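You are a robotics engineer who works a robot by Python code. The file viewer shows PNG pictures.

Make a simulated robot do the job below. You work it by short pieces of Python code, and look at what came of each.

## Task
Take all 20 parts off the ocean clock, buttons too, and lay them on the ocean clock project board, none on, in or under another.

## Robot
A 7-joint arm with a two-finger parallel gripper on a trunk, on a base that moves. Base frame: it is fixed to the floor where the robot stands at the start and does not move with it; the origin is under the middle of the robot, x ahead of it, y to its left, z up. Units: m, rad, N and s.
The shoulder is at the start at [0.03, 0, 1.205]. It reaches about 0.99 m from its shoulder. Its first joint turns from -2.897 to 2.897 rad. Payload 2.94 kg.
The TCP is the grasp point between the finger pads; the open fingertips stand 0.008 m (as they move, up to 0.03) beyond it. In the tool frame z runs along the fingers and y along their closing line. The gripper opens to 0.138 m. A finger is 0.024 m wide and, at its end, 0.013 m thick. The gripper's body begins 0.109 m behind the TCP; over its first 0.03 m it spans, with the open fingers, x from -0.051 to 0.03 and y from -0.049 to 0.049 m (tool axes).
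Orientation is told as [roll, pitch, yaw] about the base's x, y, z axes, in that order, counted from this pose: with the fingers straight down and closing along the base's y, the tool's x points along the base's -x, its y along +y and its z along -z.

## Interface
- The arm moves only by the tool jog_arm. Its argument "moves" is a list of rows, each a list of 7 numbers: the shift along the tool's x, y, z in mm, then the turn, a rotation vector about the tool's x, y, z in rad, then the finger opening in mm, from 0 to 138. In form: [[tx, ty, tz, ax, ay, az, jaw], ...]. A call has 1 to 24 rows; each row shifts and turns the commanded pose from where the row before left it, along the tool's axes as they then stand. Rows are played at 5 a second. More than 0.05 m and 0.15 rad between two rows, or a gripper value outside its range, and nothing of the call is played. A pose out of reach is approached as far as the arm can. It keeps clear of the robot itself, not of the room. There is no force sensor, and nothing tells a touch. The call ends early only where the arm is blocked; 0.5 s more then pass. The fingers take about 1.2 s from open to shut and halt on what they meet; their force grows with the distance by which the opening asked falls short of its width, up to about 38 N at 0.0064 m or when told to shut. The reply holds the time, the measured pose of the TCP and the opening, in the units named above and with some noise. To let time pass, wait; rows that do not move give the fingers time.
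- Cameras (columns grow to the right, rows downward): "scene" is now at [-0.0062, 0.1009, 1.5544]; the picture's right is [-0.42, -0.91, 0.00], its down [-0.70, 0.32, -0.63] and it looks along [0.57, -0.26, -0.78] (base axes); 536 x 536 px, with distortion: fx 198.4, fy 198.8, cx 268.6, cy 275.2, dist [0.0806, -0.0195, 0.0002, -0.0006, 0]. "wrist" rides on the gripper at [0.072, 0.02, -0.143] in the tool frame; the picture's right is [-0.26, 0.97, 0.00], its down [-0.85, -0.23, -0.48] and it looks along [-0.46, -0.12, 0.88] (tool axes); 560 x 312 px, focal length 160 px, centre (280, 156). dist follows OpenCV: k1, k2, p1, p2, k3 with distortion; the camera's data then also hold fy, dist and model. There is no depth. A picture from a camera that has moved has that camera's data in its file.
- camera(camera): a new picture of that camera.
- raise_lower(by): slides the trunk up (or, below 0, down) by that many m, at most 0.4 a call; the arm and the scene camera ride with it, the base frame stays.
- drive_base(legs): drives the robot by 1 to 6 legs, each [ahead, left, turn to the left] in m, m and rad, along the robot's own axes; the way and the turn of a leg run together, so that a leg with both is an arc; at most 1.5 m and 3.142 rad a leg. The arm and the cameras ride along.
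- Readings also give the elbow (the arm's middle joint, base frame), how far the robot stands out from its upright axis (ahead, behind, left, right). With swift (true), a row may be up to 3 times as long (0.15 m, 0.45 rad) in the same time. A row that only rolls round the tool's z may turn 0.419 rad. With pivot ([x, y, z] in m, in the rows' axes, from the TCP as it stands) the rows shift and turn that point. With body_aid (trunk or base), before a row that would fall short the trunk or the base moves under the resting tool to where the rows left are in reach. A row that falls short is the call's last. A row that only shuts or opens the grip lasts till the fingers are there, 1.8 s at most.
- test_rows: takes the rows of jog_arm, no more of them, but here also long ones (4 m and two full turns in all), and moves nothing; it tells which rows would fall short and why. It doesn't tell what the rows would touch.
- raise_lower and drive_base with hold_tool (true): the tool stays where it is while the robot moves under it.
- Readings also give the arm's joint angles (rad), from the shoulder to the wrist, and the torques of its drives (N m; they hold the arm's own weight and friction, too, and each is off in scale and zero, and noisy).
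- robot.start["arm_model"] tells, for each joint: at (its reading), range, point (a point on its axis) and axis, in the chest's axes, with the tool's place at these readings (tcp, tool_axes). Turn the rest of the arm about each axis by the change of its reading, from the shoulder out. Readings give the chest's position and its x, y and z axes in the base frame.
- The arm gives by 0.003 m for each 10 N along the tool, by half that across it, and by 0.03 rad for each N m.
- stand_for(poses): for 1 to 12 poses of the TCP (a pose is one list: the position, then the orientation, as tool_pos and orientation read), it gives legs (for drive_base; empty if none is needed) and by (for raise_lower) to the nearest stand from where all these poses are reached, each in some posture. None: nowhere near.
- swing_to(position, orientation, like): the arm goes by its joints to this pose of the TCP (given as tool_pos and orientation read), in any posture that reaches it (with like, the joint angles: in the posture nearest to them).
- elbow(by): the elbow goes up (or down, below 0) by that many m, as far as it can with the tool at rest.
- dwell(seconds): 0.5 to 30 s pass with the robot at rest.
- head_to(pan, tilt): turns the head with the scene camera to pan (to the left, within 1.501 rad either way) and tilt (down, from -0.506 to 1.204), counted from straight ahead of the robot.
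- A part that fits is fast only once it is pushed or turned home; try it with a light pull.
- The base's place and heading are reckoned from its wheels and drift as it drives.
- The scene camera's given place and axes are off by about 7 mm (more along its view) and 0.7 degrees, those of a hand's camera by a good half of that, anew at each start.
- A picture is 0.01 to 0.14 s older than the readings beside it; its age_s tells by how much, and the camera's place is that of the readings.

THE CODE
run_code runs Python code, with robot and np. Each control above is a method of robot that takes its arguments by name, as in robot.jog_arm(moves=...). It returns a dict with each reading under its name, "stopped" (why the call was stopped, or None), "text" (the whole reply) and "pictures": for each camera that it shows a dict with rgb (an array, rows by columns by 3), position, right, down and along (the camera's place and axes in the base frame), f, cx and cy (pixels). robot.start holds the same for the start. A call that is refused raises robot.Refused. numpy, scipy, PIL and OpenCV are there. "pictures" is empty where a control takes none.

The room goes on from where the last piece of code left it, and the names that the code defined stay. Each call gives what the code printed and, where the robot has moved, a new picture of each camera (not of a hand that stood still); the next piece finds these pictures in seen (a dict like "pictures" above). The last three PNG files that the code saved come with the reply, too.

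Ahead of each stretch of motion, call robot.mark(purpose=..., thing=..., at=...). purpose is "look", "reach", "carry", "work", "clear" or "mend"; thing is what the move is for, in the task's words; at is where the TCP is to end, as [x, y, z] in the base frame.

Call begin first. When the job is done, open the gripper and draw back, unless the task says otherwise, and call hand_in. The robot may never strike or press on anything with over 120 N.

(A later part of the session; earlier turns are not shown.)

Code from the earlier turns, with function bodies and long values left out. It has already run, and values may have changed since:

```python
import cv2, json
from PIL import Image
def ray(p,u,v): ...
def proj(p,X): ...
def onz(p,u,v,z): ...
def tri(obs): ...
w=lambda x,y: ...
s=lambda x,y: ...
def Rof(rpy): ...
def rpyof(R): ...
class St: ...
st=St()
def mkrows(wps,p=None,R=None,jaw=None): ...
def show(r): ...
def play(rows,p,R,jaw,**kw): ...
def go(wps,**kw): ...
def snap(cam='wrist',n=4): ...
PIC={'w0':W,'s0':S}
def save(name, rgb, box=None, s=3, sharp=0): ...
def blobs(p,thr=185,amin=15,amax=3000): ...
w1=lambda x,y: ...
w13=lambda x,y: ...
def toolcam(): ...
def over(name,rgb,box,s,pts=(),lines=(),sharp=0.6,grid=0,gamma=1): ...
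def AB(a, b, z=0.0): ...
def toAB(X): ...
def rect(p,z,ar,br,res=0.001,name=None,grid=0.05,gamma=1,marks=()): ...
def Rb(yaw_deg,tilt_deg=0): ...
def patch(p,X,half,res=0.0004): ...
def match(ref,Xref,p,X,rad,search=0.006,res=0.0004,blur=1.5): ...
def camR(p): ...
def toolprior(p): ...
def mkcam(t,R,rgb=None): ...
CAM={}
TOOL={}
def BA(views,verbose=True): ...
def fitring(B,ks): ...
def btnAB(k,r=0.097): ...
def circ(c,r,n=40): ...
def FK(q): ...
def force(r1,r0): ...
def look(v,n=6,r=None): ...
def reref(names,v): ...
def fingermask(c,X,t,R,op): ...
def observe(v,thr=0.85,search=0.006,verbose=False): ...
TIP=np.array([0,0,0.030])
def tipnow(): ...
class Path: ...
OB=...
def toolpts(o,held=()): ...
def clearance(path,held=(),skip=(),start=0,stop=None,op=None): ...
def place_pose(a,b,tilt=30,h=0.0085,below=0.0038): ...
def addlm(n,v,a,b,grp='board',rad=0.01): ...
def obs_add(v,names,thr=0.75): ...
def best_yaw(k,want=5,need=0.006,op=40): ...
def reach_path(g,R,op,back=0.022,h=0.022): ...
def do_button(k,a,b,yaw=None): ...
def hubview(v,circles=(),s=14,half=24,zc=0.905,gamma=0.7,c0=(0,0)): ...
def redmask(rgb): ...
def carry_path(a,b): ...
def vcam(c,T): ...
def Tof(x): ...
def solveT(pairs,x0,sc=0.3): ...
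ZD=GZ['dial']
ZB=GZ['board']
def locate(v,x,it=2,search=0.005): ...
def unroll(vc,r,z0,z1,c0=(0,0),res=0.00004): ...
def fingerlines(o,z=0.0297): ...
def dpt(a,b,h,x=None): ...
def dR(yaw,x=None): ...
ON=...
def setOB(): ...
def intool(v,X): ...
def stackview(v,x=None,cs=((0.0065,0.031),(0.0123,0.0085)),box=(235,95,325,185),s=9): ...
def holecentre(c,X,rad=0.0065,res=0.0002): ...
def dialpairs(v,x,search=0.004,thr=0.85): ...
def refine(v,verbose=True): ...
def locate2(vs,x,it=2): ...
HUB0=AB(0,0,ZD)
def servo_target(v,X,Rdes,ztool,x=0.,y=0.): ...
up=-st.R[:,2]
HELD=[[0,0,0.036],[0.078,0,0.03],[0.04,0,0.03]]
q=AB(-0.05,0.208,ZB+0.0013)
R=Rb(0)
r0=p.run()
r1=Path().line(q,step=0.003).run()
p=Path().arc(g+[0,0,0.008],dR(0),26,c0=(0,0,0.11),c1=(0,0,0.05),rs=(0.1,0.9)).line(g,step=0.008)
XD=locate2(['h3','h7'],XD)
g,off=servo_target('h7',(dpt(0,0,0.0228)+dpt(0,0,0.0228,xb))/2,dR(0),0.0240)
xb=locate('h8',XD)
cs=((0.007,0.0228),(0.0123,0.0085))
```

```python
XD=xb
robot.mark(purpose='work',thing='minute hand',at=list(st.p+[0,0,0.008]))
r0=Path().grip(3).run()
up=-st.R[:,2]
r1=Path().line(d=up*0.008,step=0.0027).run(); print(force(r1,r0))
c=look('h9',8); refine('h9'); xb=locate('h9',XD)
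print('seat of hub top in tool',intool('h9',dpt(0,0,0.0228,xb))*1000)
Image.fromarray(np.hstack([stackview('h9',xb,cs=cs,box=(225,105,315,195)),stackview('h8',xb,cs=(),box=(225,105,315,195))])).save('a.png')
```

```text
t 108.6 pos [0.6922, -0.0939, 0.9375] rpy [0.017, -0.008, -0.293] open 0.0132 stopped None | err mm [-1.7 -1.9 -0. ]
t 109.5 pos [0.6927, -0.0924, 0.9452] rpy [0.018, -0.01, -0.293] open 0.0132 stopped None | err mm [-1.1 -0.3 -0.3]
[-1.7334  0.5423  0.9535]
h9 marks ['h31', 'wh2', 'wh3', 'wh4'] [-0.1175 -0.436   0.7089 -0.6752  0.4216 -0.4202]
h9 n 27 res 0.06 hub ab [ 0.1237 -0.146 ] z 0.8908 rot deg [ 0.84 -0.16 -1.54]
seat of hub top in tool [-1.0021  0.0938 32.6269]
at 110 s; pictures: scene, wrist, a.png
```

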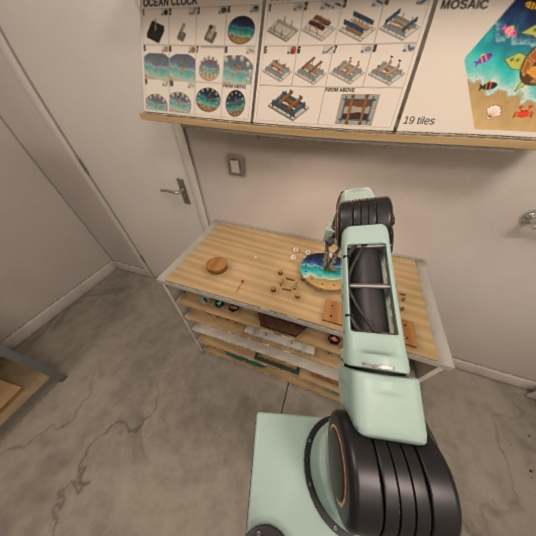

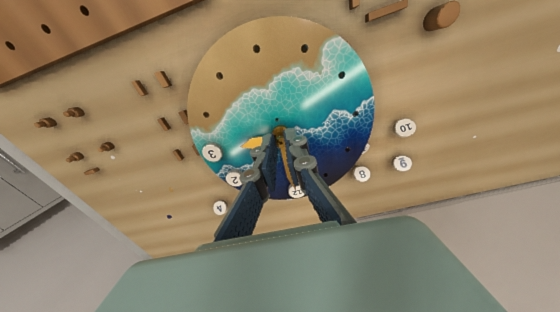

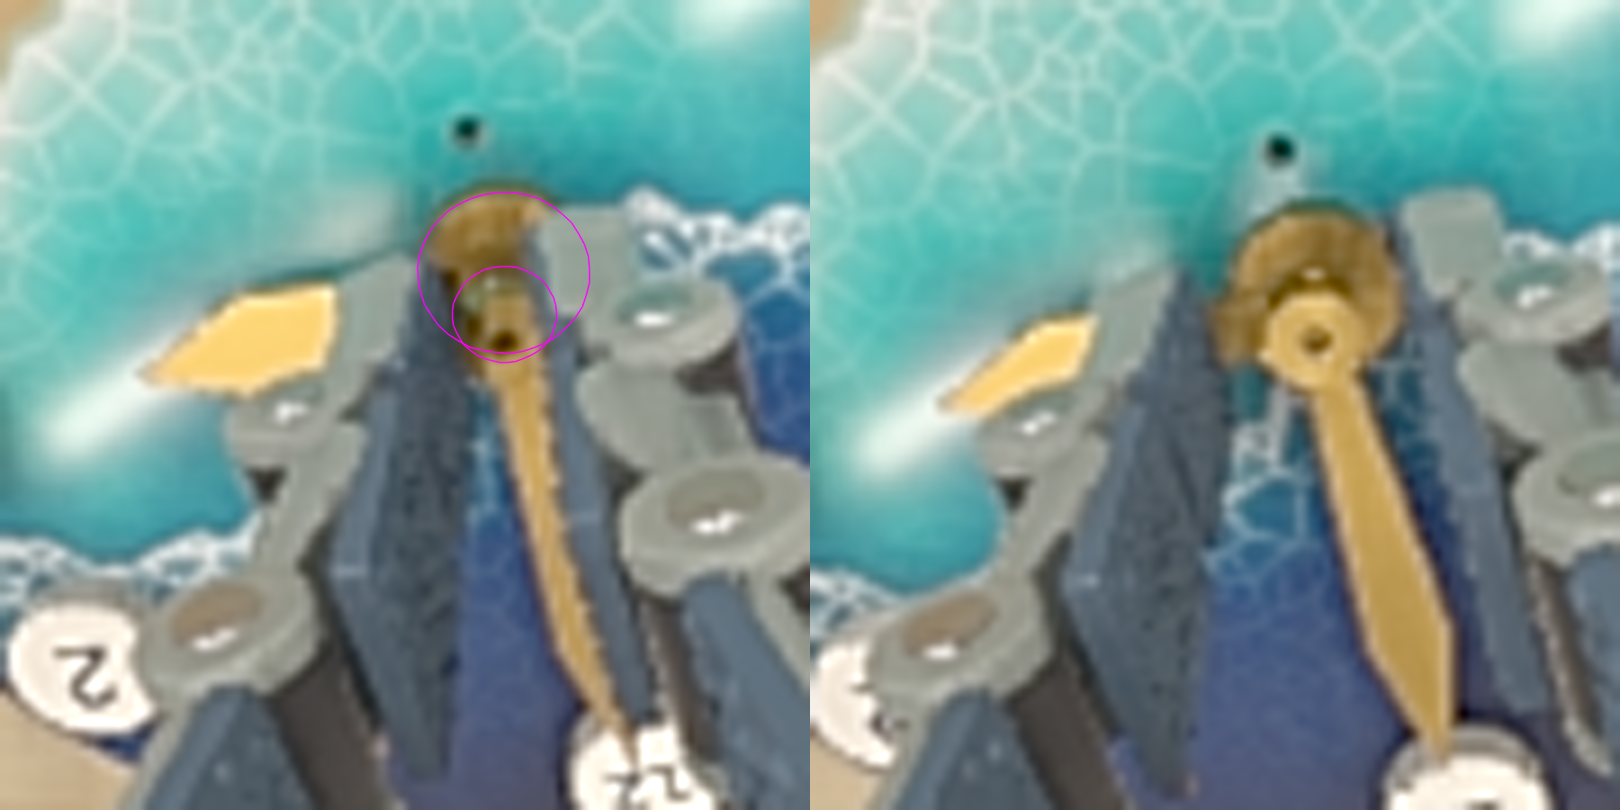

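```python
XD=xb; ON.pop('minute'); ON['hub']=(0,0,0,0,0.004,0.024); ON['hourhub']=(0,0,0,0,0.007,0.0168)
def setOB():
    for n in('dial','hub','second','minute','hour','hourhub','nut','b12','b2','b3'): OB.pop(n,None)
    for n,(a0,b0,a1,b1,rr,h) in ON.items():
        p0=dpt(a0,b0,h); p1=dpt(a1,b1,h); OB[n]=(*toAB(p0),*toAB(p1),rr,max(p0[2],p1[2]))
setOB()
HELD=[[0,0,0.031],[-0.073,0,0.031],[-0.04,0,0.031]]
q=AB(-0.122,0.170,ZB+0.0012); R=Rb(0)
p=Path().line(d=up*0.010,step=0.01).arc(q+[0,0,0.014],R,c0=(0,0,0.04),c1=(0,0,0.10),rs=(0.1,0.92)).line(q+[0,0,0.004],step=0.01).line(q,step=0.004)
print(p.test(),len(p.rows()),clearance(p,HELD,start=1,op=0.013),clearance(p,HELD,start=3,op=0.026))
robot.mark(purpose='carry',thing='minute hand',at=p.tcp())
r=p.run(); assert not r['stopped'] and abs(r['tool_pos'][2]-st.p[2])<0.003
robot.mark(purpose='clear',thing='minute hand',at=list(st.p+[0,0,0.02]))
r=Path().grip(26).run(); look('h10',3)
OB['pmin']=(-0.122,0.17,-0.049,0.17,0.007,ZB+0.007)
g=dpt(0,0,0.024)
p=Path().arc(g+[0,0,0.009],dR(90),26,c0=(0,0,0.11),c1=(0,0,0.05),rs=(0.1,0.92)).line(g,step=0.009)
print(p.test(),len(p.rows()),clearance(p,start=1))
robot.mark(purpose='reach',thing='hour hand',at=list(dpt(0,0,0.011+0.029)))
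r=p.run(); c=look('h11',8); refine('h11'); xb=locate('h11',XD)
print('hub top in tool',intool('h11',dpt(0,0,0.0165))*1000, intool('h11',dpt(0,0,0.0165,xb))*1000)
cs=((0.007,0.0165),(0.0123,0.0085))
Image.fromarray(np.hstack([stackview('h11',XD,cs=cs),stackview('h11',xb,cs=())])).save('a.png')
over('b.png',PIC['h10']['rgb'],(215,90,375,220),5,gamma=0.7);
```

```text
every row is in reach 19 (0.012, 'psec', 19) (0.0055, 'psec', 19)
t 113.8 pos [0.54, 0.279, 0.8915] rpy [-0.001, -0.002, -0.267] open 0.0132 stopped None | err mm [-1.9  0.9 -1.2]
t 114.3 pos [0.5405, 0.278, 0.8919] rpy [-0.001, -0.002, -0.267] open 0.026 stopped None | err mm [-1.4 -0.1 -0.8]
every row is in reach 18 (0.009, 'hub', 18)
t 118.3 pos [0.6941, -0.0922, 0.945] rpy [0.004, -0.009, 1.275] open 0.0252 stopped None | err mm [0.4 0.8 0.3]
h11 marks ['h01'] [-0.6877 -0.6429  0.2872 -0.4344  0.9475  1.0808]
h11 n 16 res 0.17 hub ab [ 0.1241 -0.1459] z 0.8917 rot deg [ 0.99 -0.42 -1.3 ]
hub top in tool [-0.3393 -1.1213 37.3601] [-0.3994 -1.4787 36.3815]
at 118 s; pictures: scene, wrist, a.png, b.png
```

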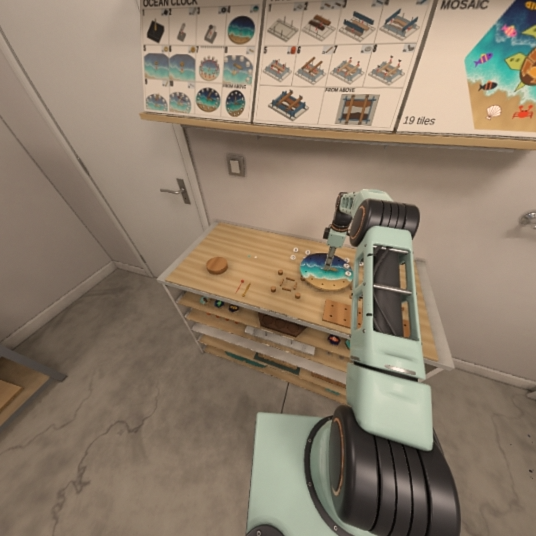

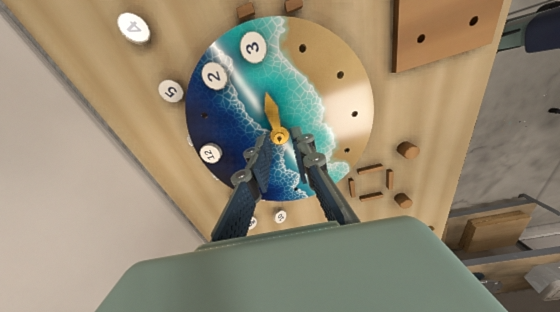

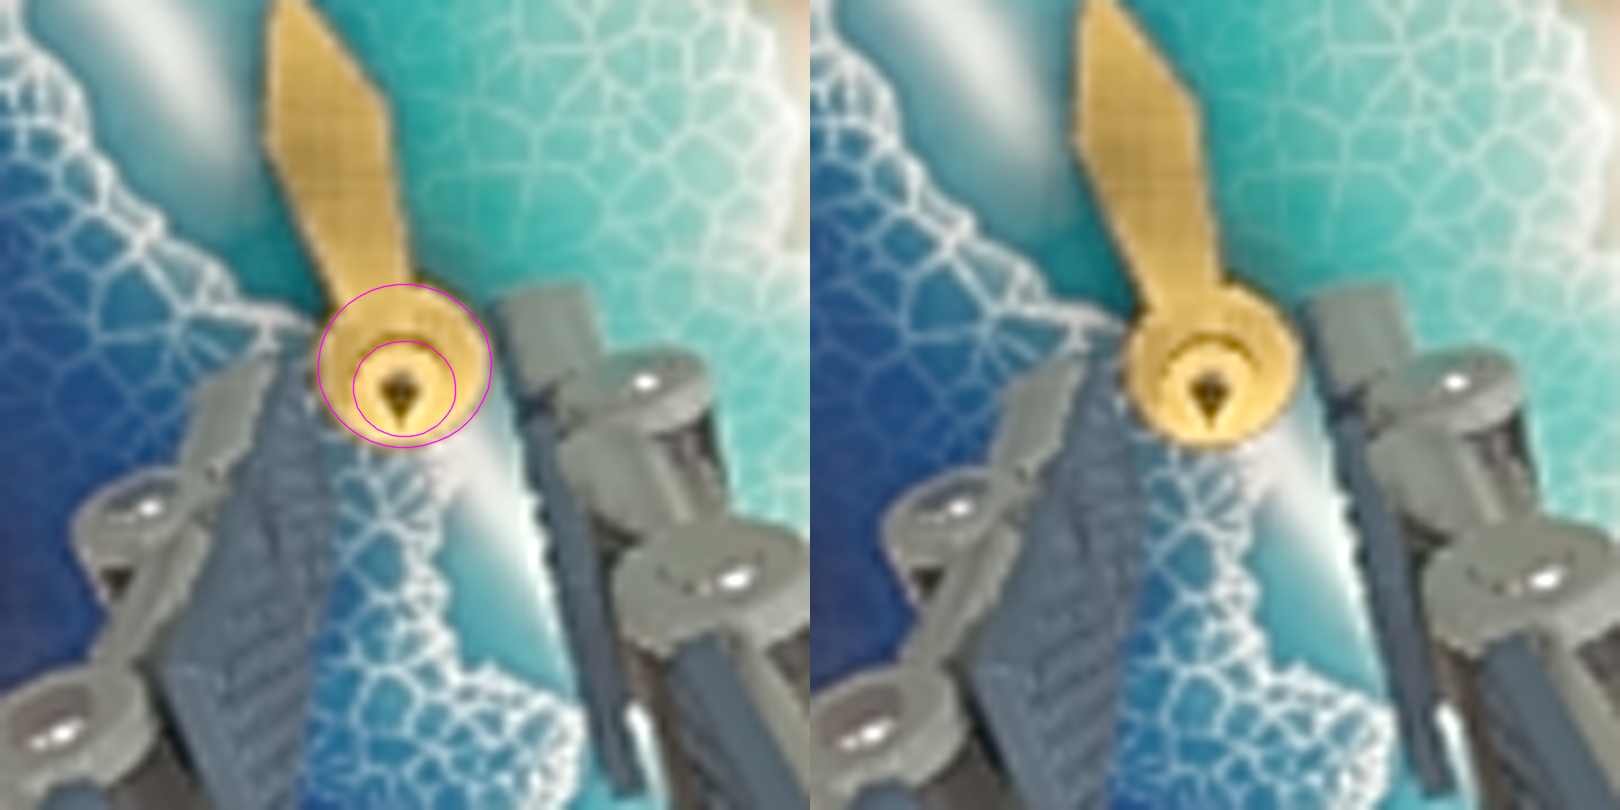

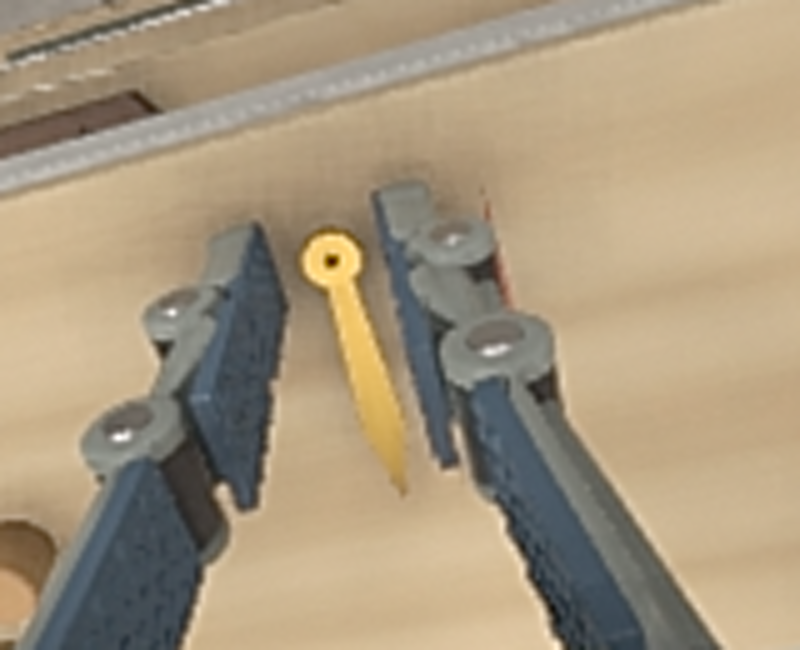

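```python
XD=locate2(['h9','h11'],XD); setOB()
g,off=servo_target('h11',(dpt(0,0,0.0165)+dpt(0,0,0.0165,xb))/2,dR(90),0.0230); print(off*1000)
r=Path().line(g+off*np.array([0.7,0.7,0]),dR(90),step=0.007).run(); c=look('h12',8); refine('h12'); xb=locate('h12',XD)
e=(intool('h12',dpt(0,0,0.0165))+intool('h12',dpt(0,0,0.0165,xb)))/2*1000; print('hub top in tool',e)
if abs(e[1])<0.8 and 21.8<e[2]<24.8:
    robot.mark(purpose='work',thing='hour hand',at=list(st.p+[0,0,0.01]))
    r0=Path().grip(3).run(); up=-st.R[:,2]
    r1=Path().line(d=up*0.010,step=0.0034).run(); print(force(r1,r0))
    c=look('h13',8); refine('h13'); xb=locate('h13',XD)
    print('seat of hub top in tool',intool('h13',dpt(0,0,0.0165,xb))*1000)
    Image.fromarray(np.hstack([stackview('h12',xb,cs=(),box=(235,85,325,175)),stackview('h13',xb,cs=cs,box=(235,85,325,175))])).save('a.png')
```

```text
['h9', 'h11'] n [27, 16] res 0.14 hub ab [ 0.1238 -0.146 ] z 0.8911 rot deg [ 0.52 -0.64 -1.42]
[ 0.9822 -0.1843  0.1352]
t 119.1 pos [0.6939, -0.0926, 0.9325] rpy [-0.005, -0.012, 1.274] open 0.0252 stopped None | err mm [-0.6  0.1  1.6]
h12 marks ['h01'] [ 0.0368 -0.7017 -0.2369 -0.3835 -0.4252  1.1997]
h12 n 15 res 0.17 hub ab [ 0.1241 -0.146 ] z 0.892 rot deg [ 0.79 -0.43 -1.32]
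hub top in tool [-0.4256 -0.4939 24.11  ]
t 119.8 pos [0.6938, -0.0927, 0.9325] rpy [-0.01, -0.014, 1.277] open 0.0133 stopped None | err mm [-0.7 -0.   1.6]
t 120.9 pos [0.6936, -0.092, 0.9409] rpy [-0.008, -0.014, 1.277] open 0.0133 stopped None | err mm [-0.8  0.8 -0. ]
[-0.9863 -0.6629  4.4135]
h13 marks ['h01'] [ 0.1369 -0.4287 -0.2176 -0.266  -0.4572  0.7333]
h13 n 14 res 0.17 hub ab [ 0.1226 -0.146 ] z 0.9007 rot deg [ 0.94 -0.17 -1.08]
seat of hub top in tool [-0.3825  0.2585 23.6077]
at 121 s; pictures: scene, wrist, a.png
```

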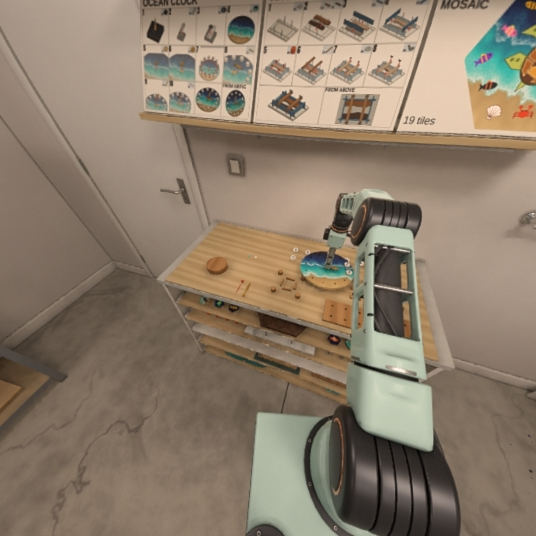

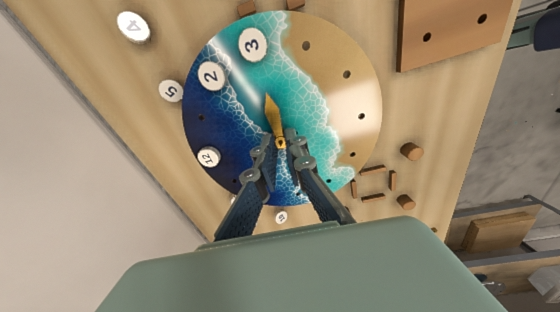

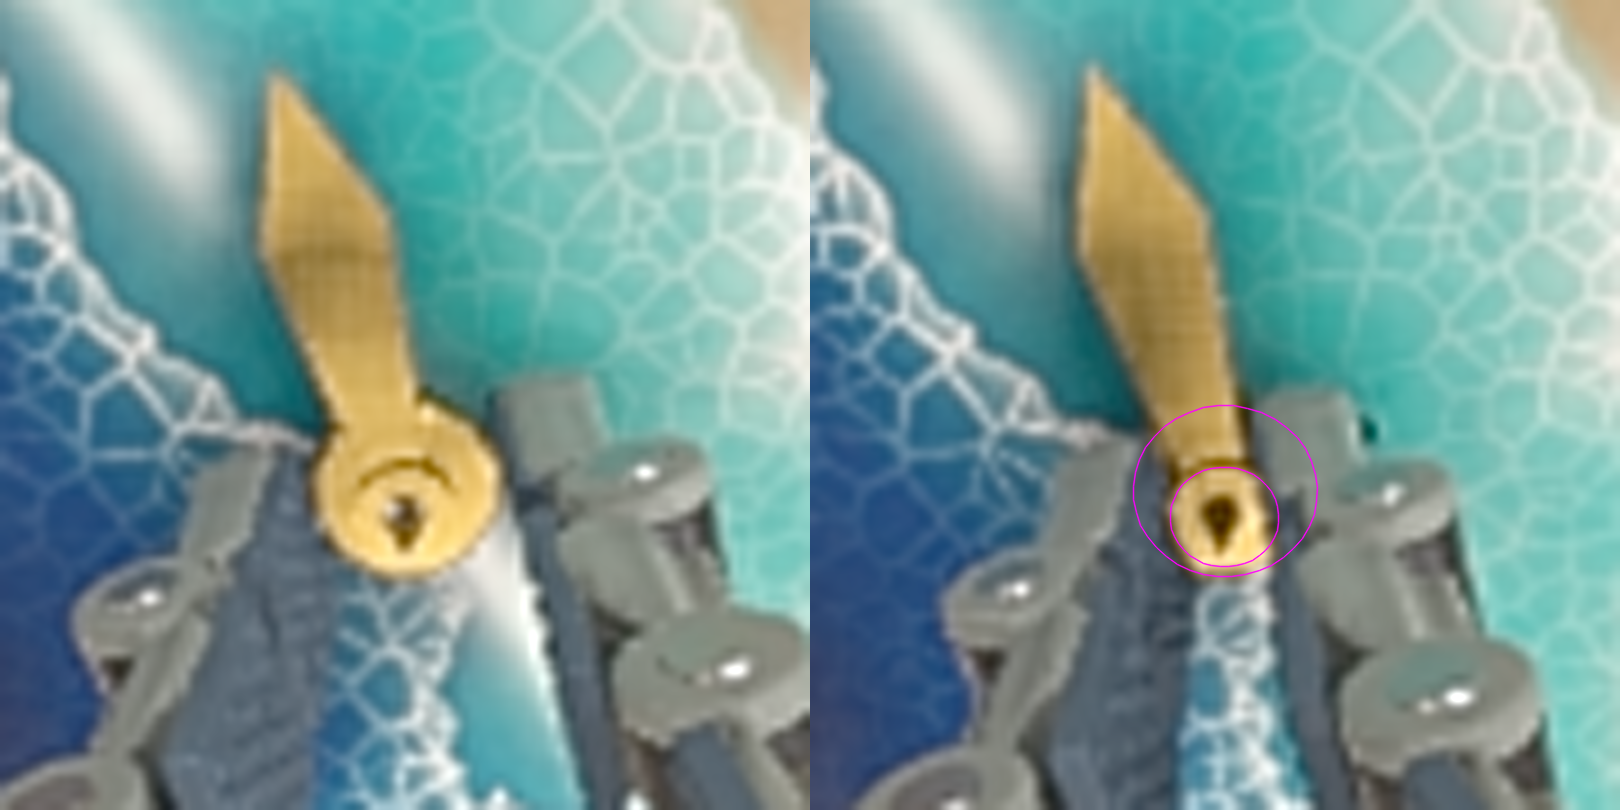

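```python
XH=xb.copy()
ims=[]
for z in (0,0.008,0.02):
    ims.append(np.hstack([rect(CAM[v],ZB+z,(-0.09,0.09),(-0.09,0.09),0.00045,grid=0.02) for v in('m0','h5','h11','h13')]))
Image.fromarray(np.vstack(ims)).save('a.png')
save('b.png',PIC['h5']['rgb'],(20,150,240,312),7,0.5)
```

```text
at 121 s; pictures: a.png, b.png
```

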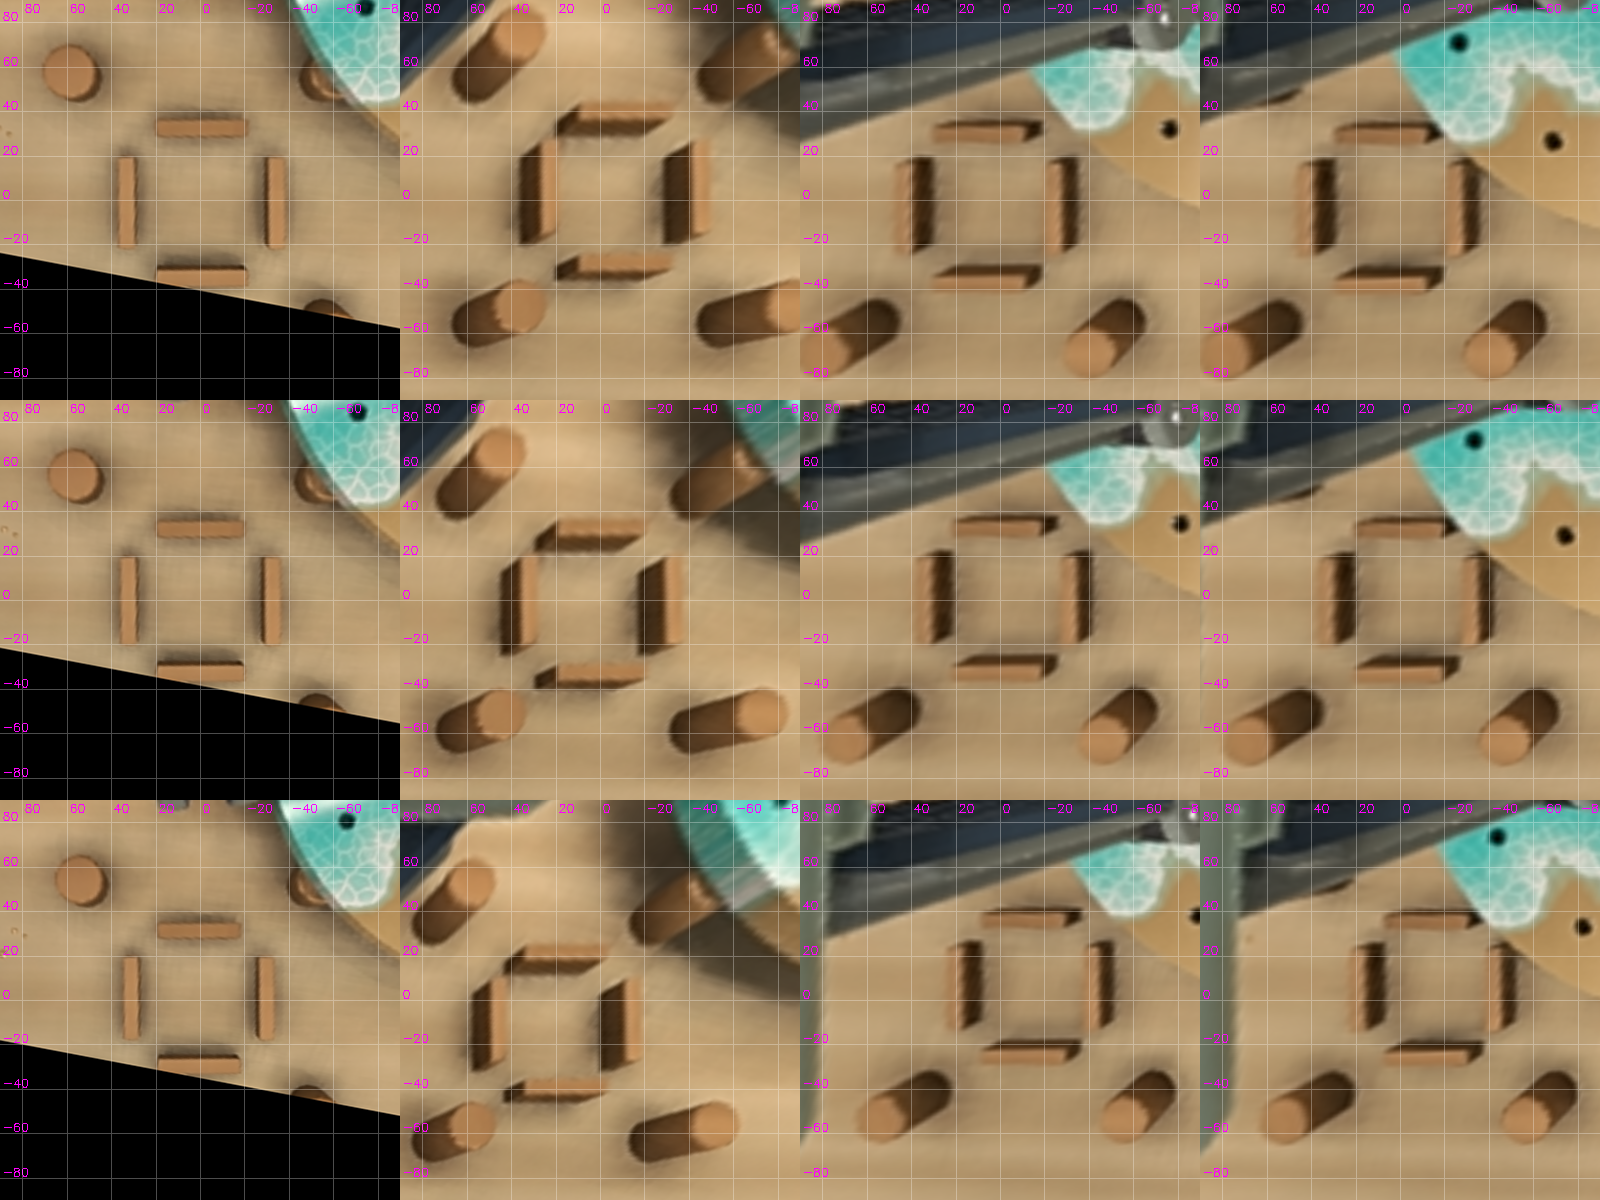

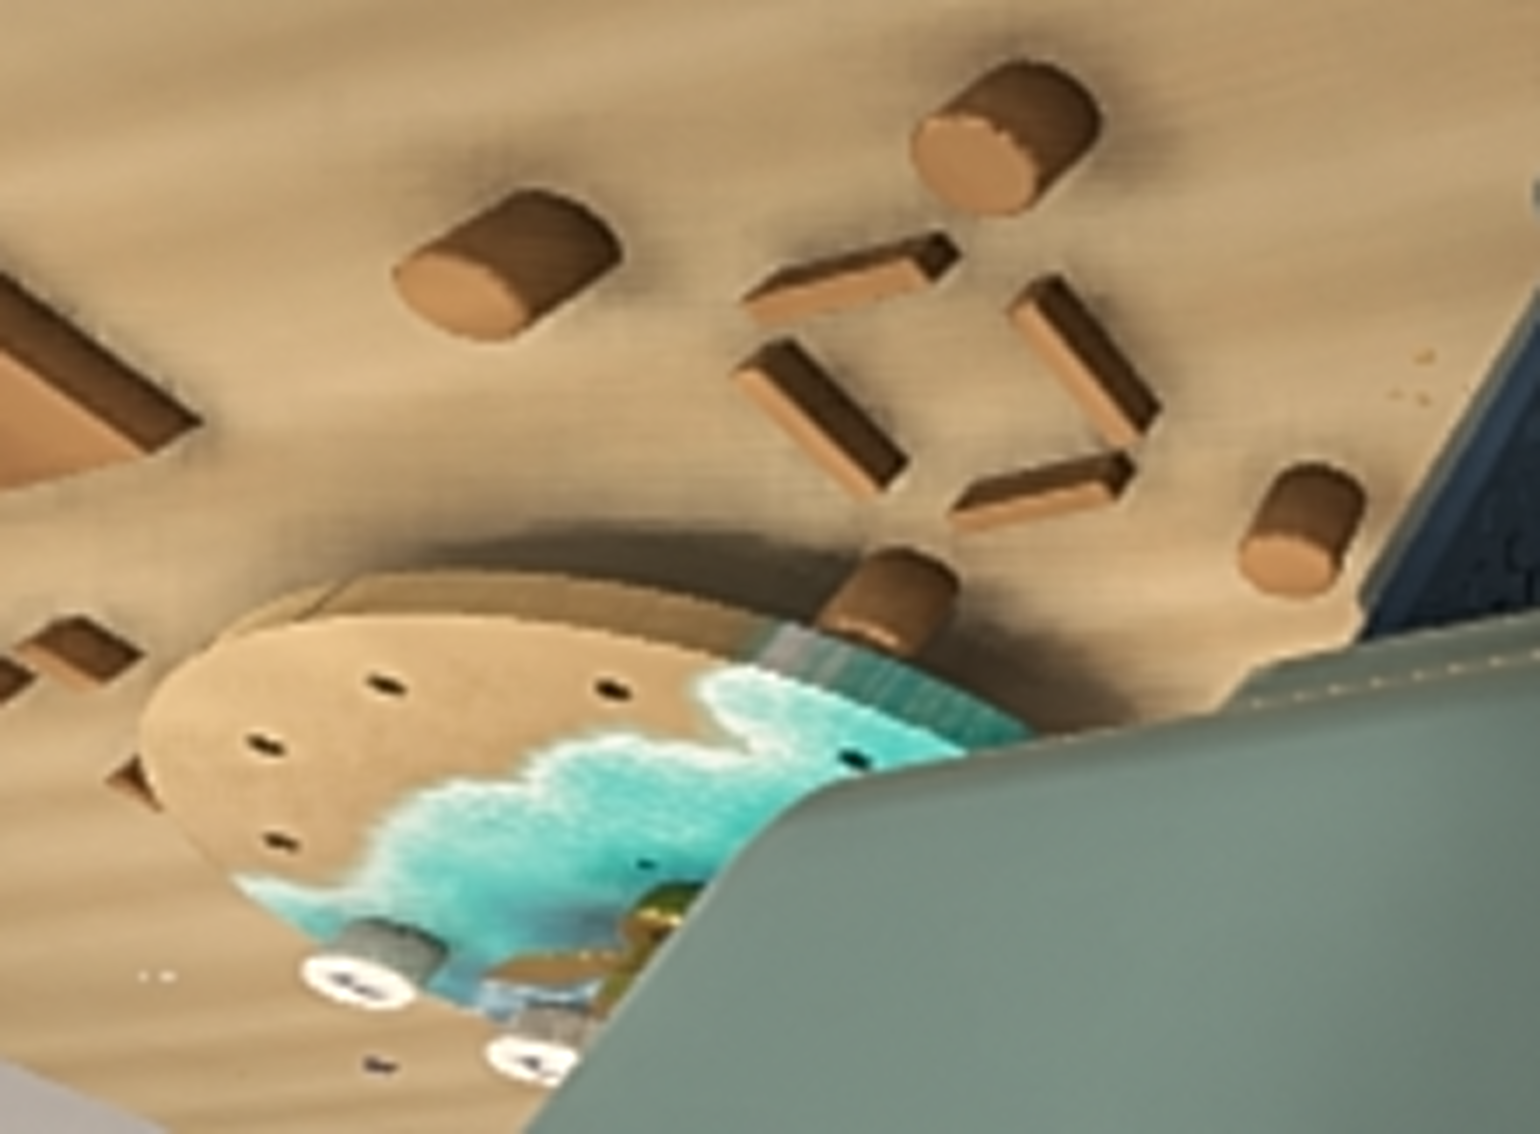

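```python
Th=Tof(XH); t13,R13=TOOL['h13']
Rdes=Th[0].T@R13            # tool attitude that levels the dial and turns it home
rel=R13.T@(dpt(0,0,0,XH)-t13); print('dial centre in tool',rel*1000, rpyof(Rdes))
def tip_for(a,b,h): return AB(a,b,ZD+h)-Rdes@rel+Rdes@TIP
p=Path().line(tip_for(0.118,-0.145,0.0135),step=0.005)
e=tip_for(0,0,0.0135)
p.arc(e,Rdes,c0=AB(-0.165,0.0)-AB(0,0),c1=AB(0,-0.165)-AB(0,0),step=0.016)
print([tuple(np.round(toAB(x[0])*1000)) for x in p.P]); 
def sqclear(p):
    m=9
    for (x0,_,_),(x1,_,_) in zip(p.P[:-1],p.P[1:]):
        for u in np.linspace(0,1,5):
            c=toAB(x0+(x1-x0)*u)
            for s in[(1,1),(1,-1),(-1,1),(-1,-1)]:
                d=np.maximum(np.abs(np.array(s)*0.0545-c)-0.029,0); m=min(m,np.linalg.norm(d)-0.0115)
    return m
print(p.test(),len(p.rows()),sqclear(p))
```

```text
dial centre in tool [-0.4351  0.436  40.1067] [-0.0108  0.0032  1.2963]
[(np.float64(125.0), np.float64(-146.0)), (np.float64(121.0), np.float64(-146.0)), (np.float64(118.0), np.float64(-145.0)), (np.float64(112.0), np.float64(-145.0)), (np.float64(106.0), np.float64(-145.0)), (np.float64(99.0), np.float64(-145.0)), (np.float64(91.0), np.float64(-146.0)), (np.float64(82.0), np.float64(-146.0)), (np.float64(72.0), np.float64(-146.0)), (np.float64(61.0), np.float64(-146.0)), (np.float64(48.0), np.float64(-146.0)), (np.float64(34.0), np.float64(-146.0)), (np.float64(20.0), np.float64(-145.0)), (np.float64(5.0), np.float64(-142.0)), (np.float64(-5.0), np.float64(-130.0)), (np.float64(-6.0), np.float64(-114.0)), (np.float64(-5.0), np.float64(-99.0)), (np.float64(-4.0), np.float64(-84.0)), (np.float64(-3.0), np.float64(-71.0)), (np.float64(-2.0), np.float64(-58.0)), (np.float64(-1.0), np.float64(-47.0)), (np.float64(-0.0), np.float64(-36.0)), (np.float64(-0.0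), np.float64(-28.0)), (np.float64(0.0), np.float64(-20.0)), (np.float64(0.0), np.float64(-13.0)), (np.float64(0.0), np.float64(-6.0)), (np.float64(0.0), np.float64(-0.0))]
every row is in reach (first 24 of 26) 26 0.010298094126522796
at 121 s; pictures: scene, wrist
```

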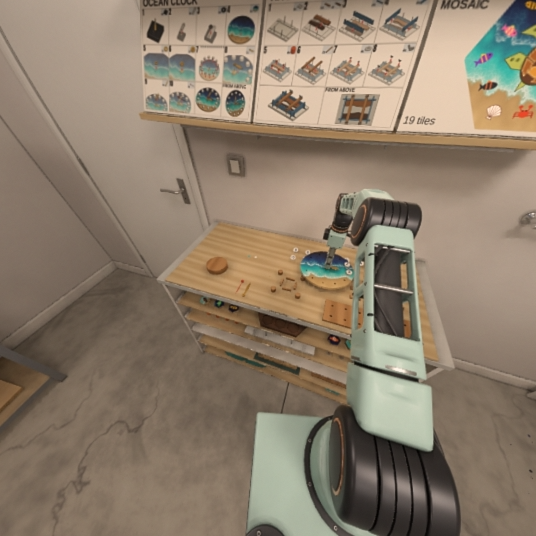

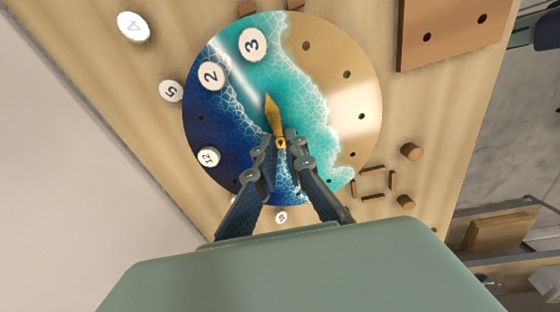

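```python
p=Path().line(tip_for(0.120,-0.145,0.0135),step=0.008)
p.arc(e,Rdes,c0=AB(-0.155,0.0)-AB(0,0),c1=AB(0,-0.16)-AB(0,0),step=0.0175)
print(p.test(),len(p.rows()),sqclear(p))
robot.mark(purpose='mend',thing='ocean clock',at=list(tip_for(0,0,0)-Rdes@TIP))
r0=st.last; r=p.run(); print(r['joint torques'])
c=look('k1',8); refine('k1')
x0=np.r_[0,0,0.0135,0,0,0]; xb=locate('k1',x0,3)
print('dial centre in tool',intool('k1',dpt(0,0,0,xb))*1000)
save('a.png',c['rgb'],None,2.8,0.5)
```

```text
every row is in reach 23 0.011633887879321708
t 126.0 pos [0.6108, 0.08, 0.9452] rpy [-0.011, 0.0, 1.297] open 0.0133 stopped None | err mm [-3.  -1.4  1. ]
[-0.01, -22.85, 0.24, -9.67, -0.17, 0.27, -0.11]
k1 marks [] [0. 0. 0. 0. 0. 0.]
k1 n 15 res 0.15 hub ab [-0.0022 -0.0018] z 0.9038 rot deg [-0.22  0.16  0.05]
dial centre in tool [-0.3959  0.4643 40.2598]
at 126 s; pictures: scene, wrist, a.png
```

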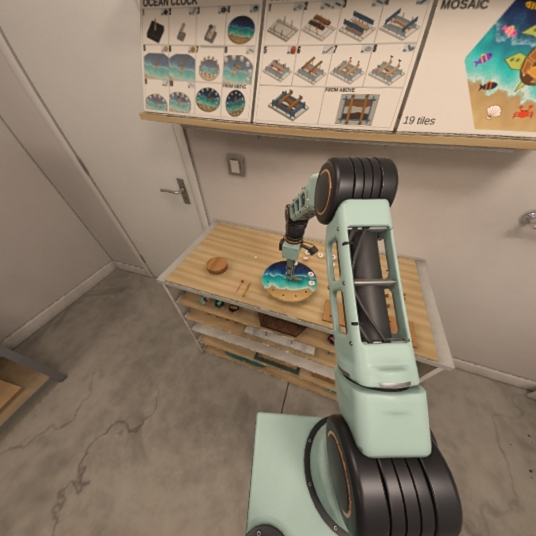

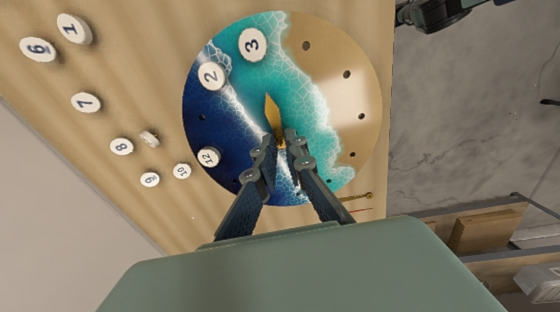

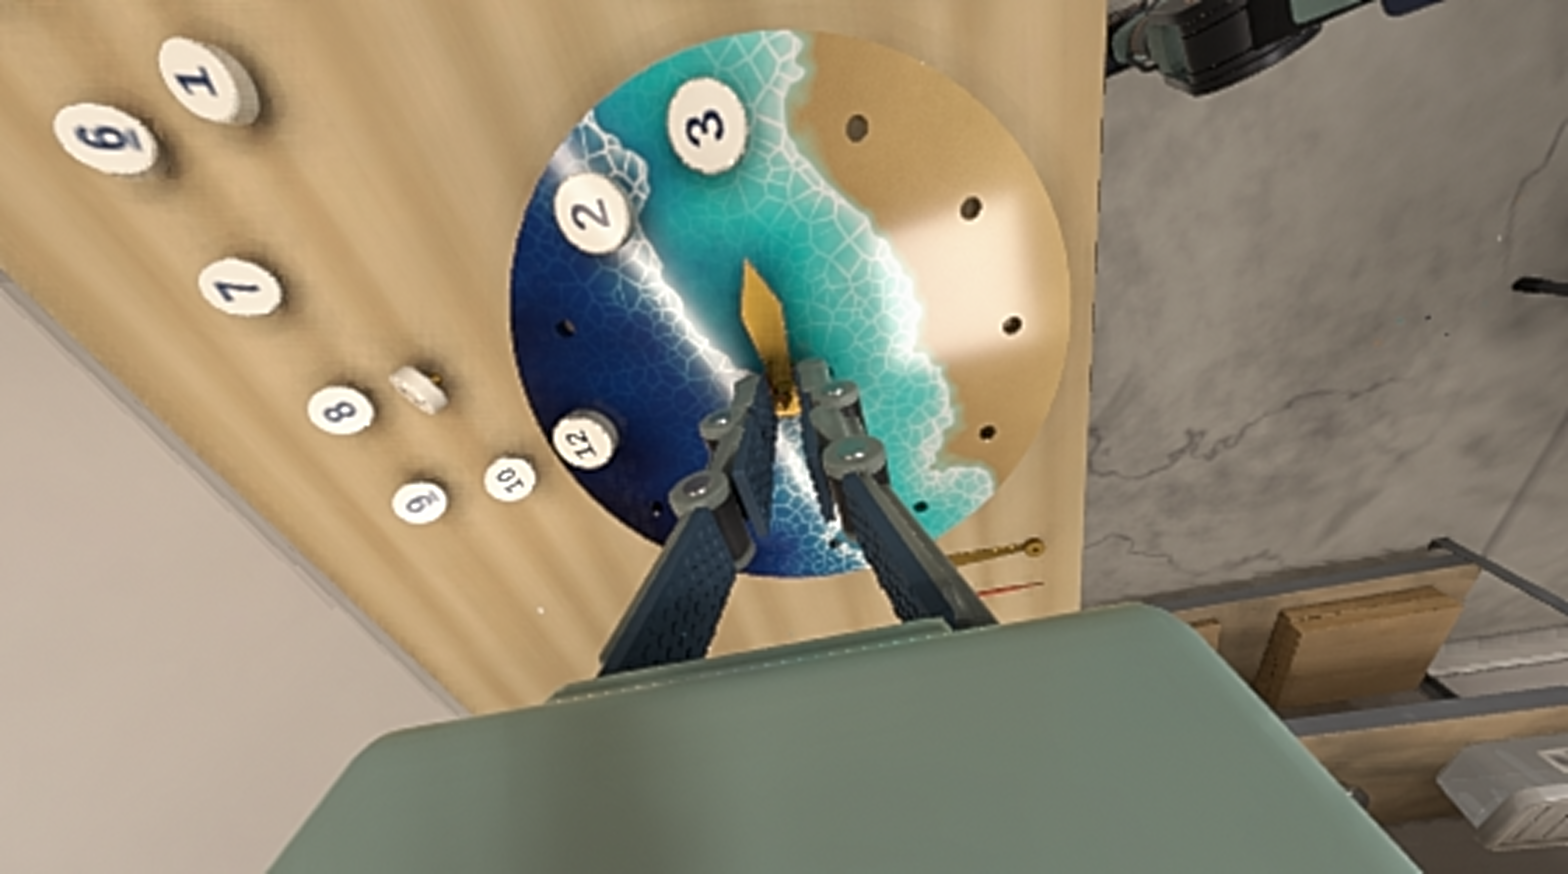

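```python
r0=st.last
d=AB(0.0022,0.0018)-AB(0,0)
r1=Path().line(d=d+[0,0,-0.002],step=0.002).run(); c=look('k2',6); refine('k2'); xb=locate('k2',np.r_[0,0,0.011,0,0,0],2)
e2=toAB(HUB0+xb[:3]); print(force(r1,r0))
if np.abs(e2).max()<0.0009:
    r2=Path().line(d=[0,0,-0.0055],step=0.002).run(); print(force(r2,r1)); c=look('k3',6); refine('k3'); xb=locate('k3',np.r_[0,0,0.006,0,0,0],2)
```

```text
t 126.8 pos [0.6147, 0.082, 0.9426] rpy [-0.009, 0.0, 1.297] open 0.0133 stopped None | err mm [-1.7 -0.5  0.4]
k2 marks [] [0. 0. 0. 0. 0. 0.]
k2 n 15 res 0.13 hub ab [0.0002 0.001 ] z 0.902 rot deg [-0.01  0.24 -0.01]
[-1.2609 -0.271   1.9196]
at 127 s; pictures: scene, wrist
```

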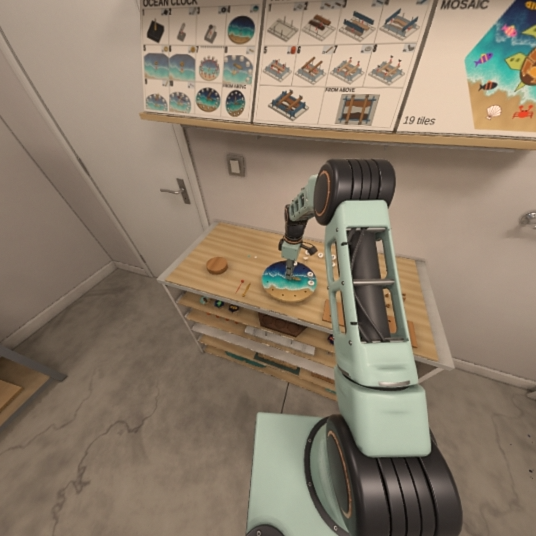

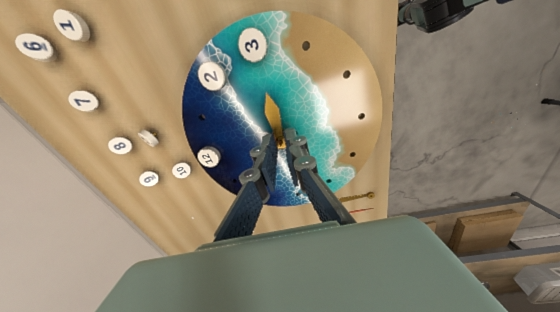

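```python
def relshift(v0,v1,pix,z,rad=0.016):
    out=[]
    for u in pix:
        X=onz(CAM[v0],*u,z); m=match(CAM[v0],X,CAM[v1],X,rad,0.005)
        if m: out.append(toAB(m[2])-toAB(X))
    return np.array(out)*1000
s_=relshift('k1','k2',[(37,49),(72,28),(85,102),(121,146),(150,179),(182,171)],ZB+0.014); print(s_, s_.mean(0))
for v in('g6','g7','h10','k1','k2'):
    pass
def frontedge(v,bs):
    c=CAM[v]; out=[]
    for b in bs:
        aa=np.arange(-0.145,-0.175,-0.0002); uv=proj(c,[AB(a,b,ZB) for a in aa]).astype(np.float32)
        if uv.min()<2 or uv[:,0].max()>557 or uv[:,1].max()>309: continue
        col=cv2.remap(np.asarray(c['rgb'],np.float32),uv[:,:1],uv[:,1:],cv2.INTER_LINEAR)[:,0]; y=(col[:,0]-col[:,2]); y=cv2.GaussianBlur(y[:,None],(0,0),3)[:,0]
        out.append(aa[np.argmin(np.gradient(y))])
    return np.round(np.array(out)*1000,1)
for v in('w1','g5','g6','g8','g9','k1','k2'): print(v,frontedge(v,[-0.08,-0.04,0,0.04,0.08]))
```

```text
[[ 0.407   0.2091]
 [ 0.5347  0.1823]
 [ 0.6982  0.225 ]
 [ 0.623  -0.0201]
 [ 0.8268  0.293 ]] [0.6179 0.1779]
w1 [-154.8 -155.  -154.8 -154.8 -154.6]
g5 [-154.4 -154.6 -154.6 -154.6]
g6 [-155.4 -155.4 -155.4 -155.2 -155.2]
g8 [-154.8 -155.  -155.  -155.2 -155.2]
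g9 []
k1 [-155.2 -155.  -155.2 -155.4 -155.6]
k2 [-155.2 -154.8 -154.8 -155.  -155.2]
at 127 s; pictures: none, as the robot has not moved
```

```python
r1=st.last
d=AB(-0.0002,-0.0009)-AB(0,0)
r2=Path().line(d=d+[0,0,-0.0015],step=0.003).line(d=[0,0,-0.0045],step=0.0015).run(); print(force(r2,r1),force(r2,r0)); c=look('k3',6); refine('k3'); xb=locate('k3',np.r_[0,0,0.006,0,0,0],2)
```

```text
t 127.8 pos [0.6131, 0.0825, 0.9411] rpy [-0.011, 0.0, 1.297] open 0.0133 stopped None | err mm [-2.9  0.8  4.9]
[ 2.6629 -0.5643 -7.3966] [ 1.3999 -0.835  -5.4656]
k3 marks [] [0. 0. 0. 0. 0. 0.]
k3 n 12 res 0.09 hub ab [-0.0004  0.0011] z 0.8999 rot deg [-0.56 -2.14  0.12]
at 128 s; pictures: scene, wrist
```

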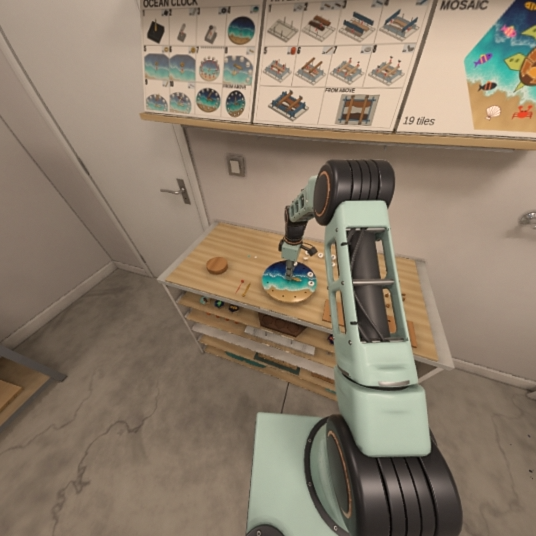

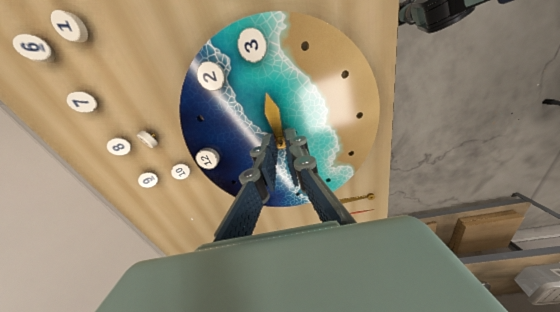

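```python
d=AB(-0.0018,0)-AB(0,0)
r3=Path().line(d=d*0.3+[0,0,0.002],step=0.003).line(d=d*0.7,step=0.0007).run(); print(force(r3,r1),force(r3,r0)); c=look('k4',6); refine('k4'); xb=locate('k4',np.r_[0,0,0.008,0,-0.01,0],3)
```

```text
t 128.7 pos [0.6129, 0.0825, 0.941] rpy [-0.016, -0.001, 1.298] open 0.0133 stopped None | err mm [-1.3  0.3  2.8]
[-0.0398  0.0168 -5.0298] [-1.3083 -0.2556 -3.0914]
k4 marks [] [0. 0. 0. 0. 0. 0.]
k4 n 12 res 0.09 hub ab [-0.001   0.0012] z 0.9006 rot deg [-0.43 -2.47  0.23]
at 129 s; pictures: scene, wrist
```

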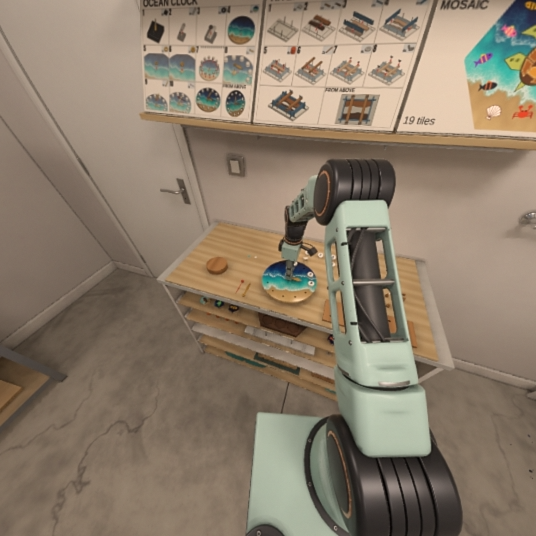

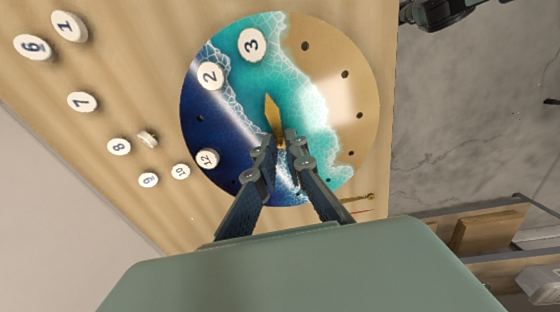

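```python
d=AB(-0.0020,-0.0004)-AB(0,0)
r4=Path().line(d=d,step=0.0007).run(); print(force(r4,r1),force(r4,r0)); c=look('k5',6); refine('k5'); xb=locate('k5',xb,3)
print('foot',toAB(dpt(0,0,-0.029,xb))*1000)
```

```text
t 129.8 pos [0.6117, 0.0819, 0.9392] rpy [-0.016, -0.003, 1.298] open 0.0133 stopped None | err mm [-0.5 -0.4  1. ]
[-0.8052  0.1972 -5.6561] [-2.0746 -0.0762 -3.7124]
k5 marks [] [0. 0. 0. 0. 0. 0.]
k5 n 16 res 0.09 hub ab [-0.0002  0.0005] z 0.8904 rot deg [-0.87  0.17  0.17]
foot [-0.2073  0.0758]
at 130 s; pictures: scene, wrist
```

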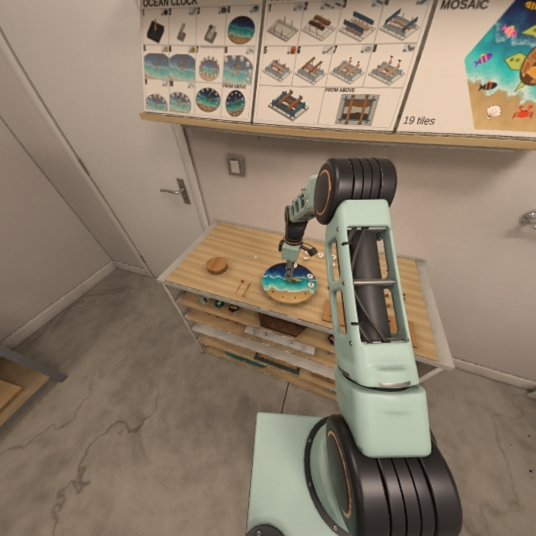

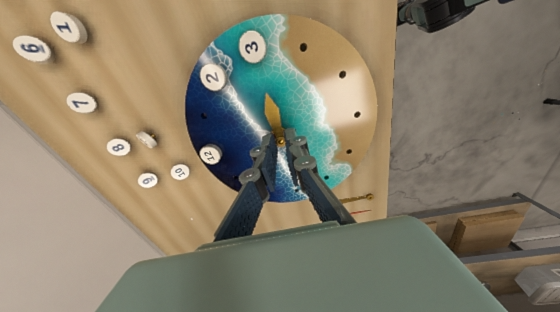

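```python
XD=xb.copy(); print('shaft at hub height in tool',intool('k5',dpt(0,0,0.024))*1000)
robot.mark(purpose='work',thing='hour hand',at=list(st.p+[0,0,0.014]))
d=AB(0.0012,0)-AB(0,0)
r5=Path().line(d=d+[0,0,0.003],step=0.004).line(d=[0,0,0.011],step=0.006).run(); c=look('k6',6); refine('k6'); xb=locate('k6',XD,2)
Image.fromarray(np.hstack([stackview(v,xb,cs=(),box=(235,85,325,175),s=6) for v in('k4','k5','k6')])).save('a.png')
```

```text
shaft at hub height in tool [-0.994  -1.3174 25.3684]
t 130.8 pos [0.6126, 0.0822, 0.9509] rpy [-0.014, 0.0, 1.297] open 0.0133 stopped None | err mm [-0.7  0.2 -1.3]
k6 marks [] [0. 0. 0. 0. 0. 0.]
k6 n 17 res 0.12 hub ab [-0.0008  0.0007] z 0.8901 rot deg [-0.62  0.1   0.22]
at 131 s; pictures: scene, wrist, a.png
```

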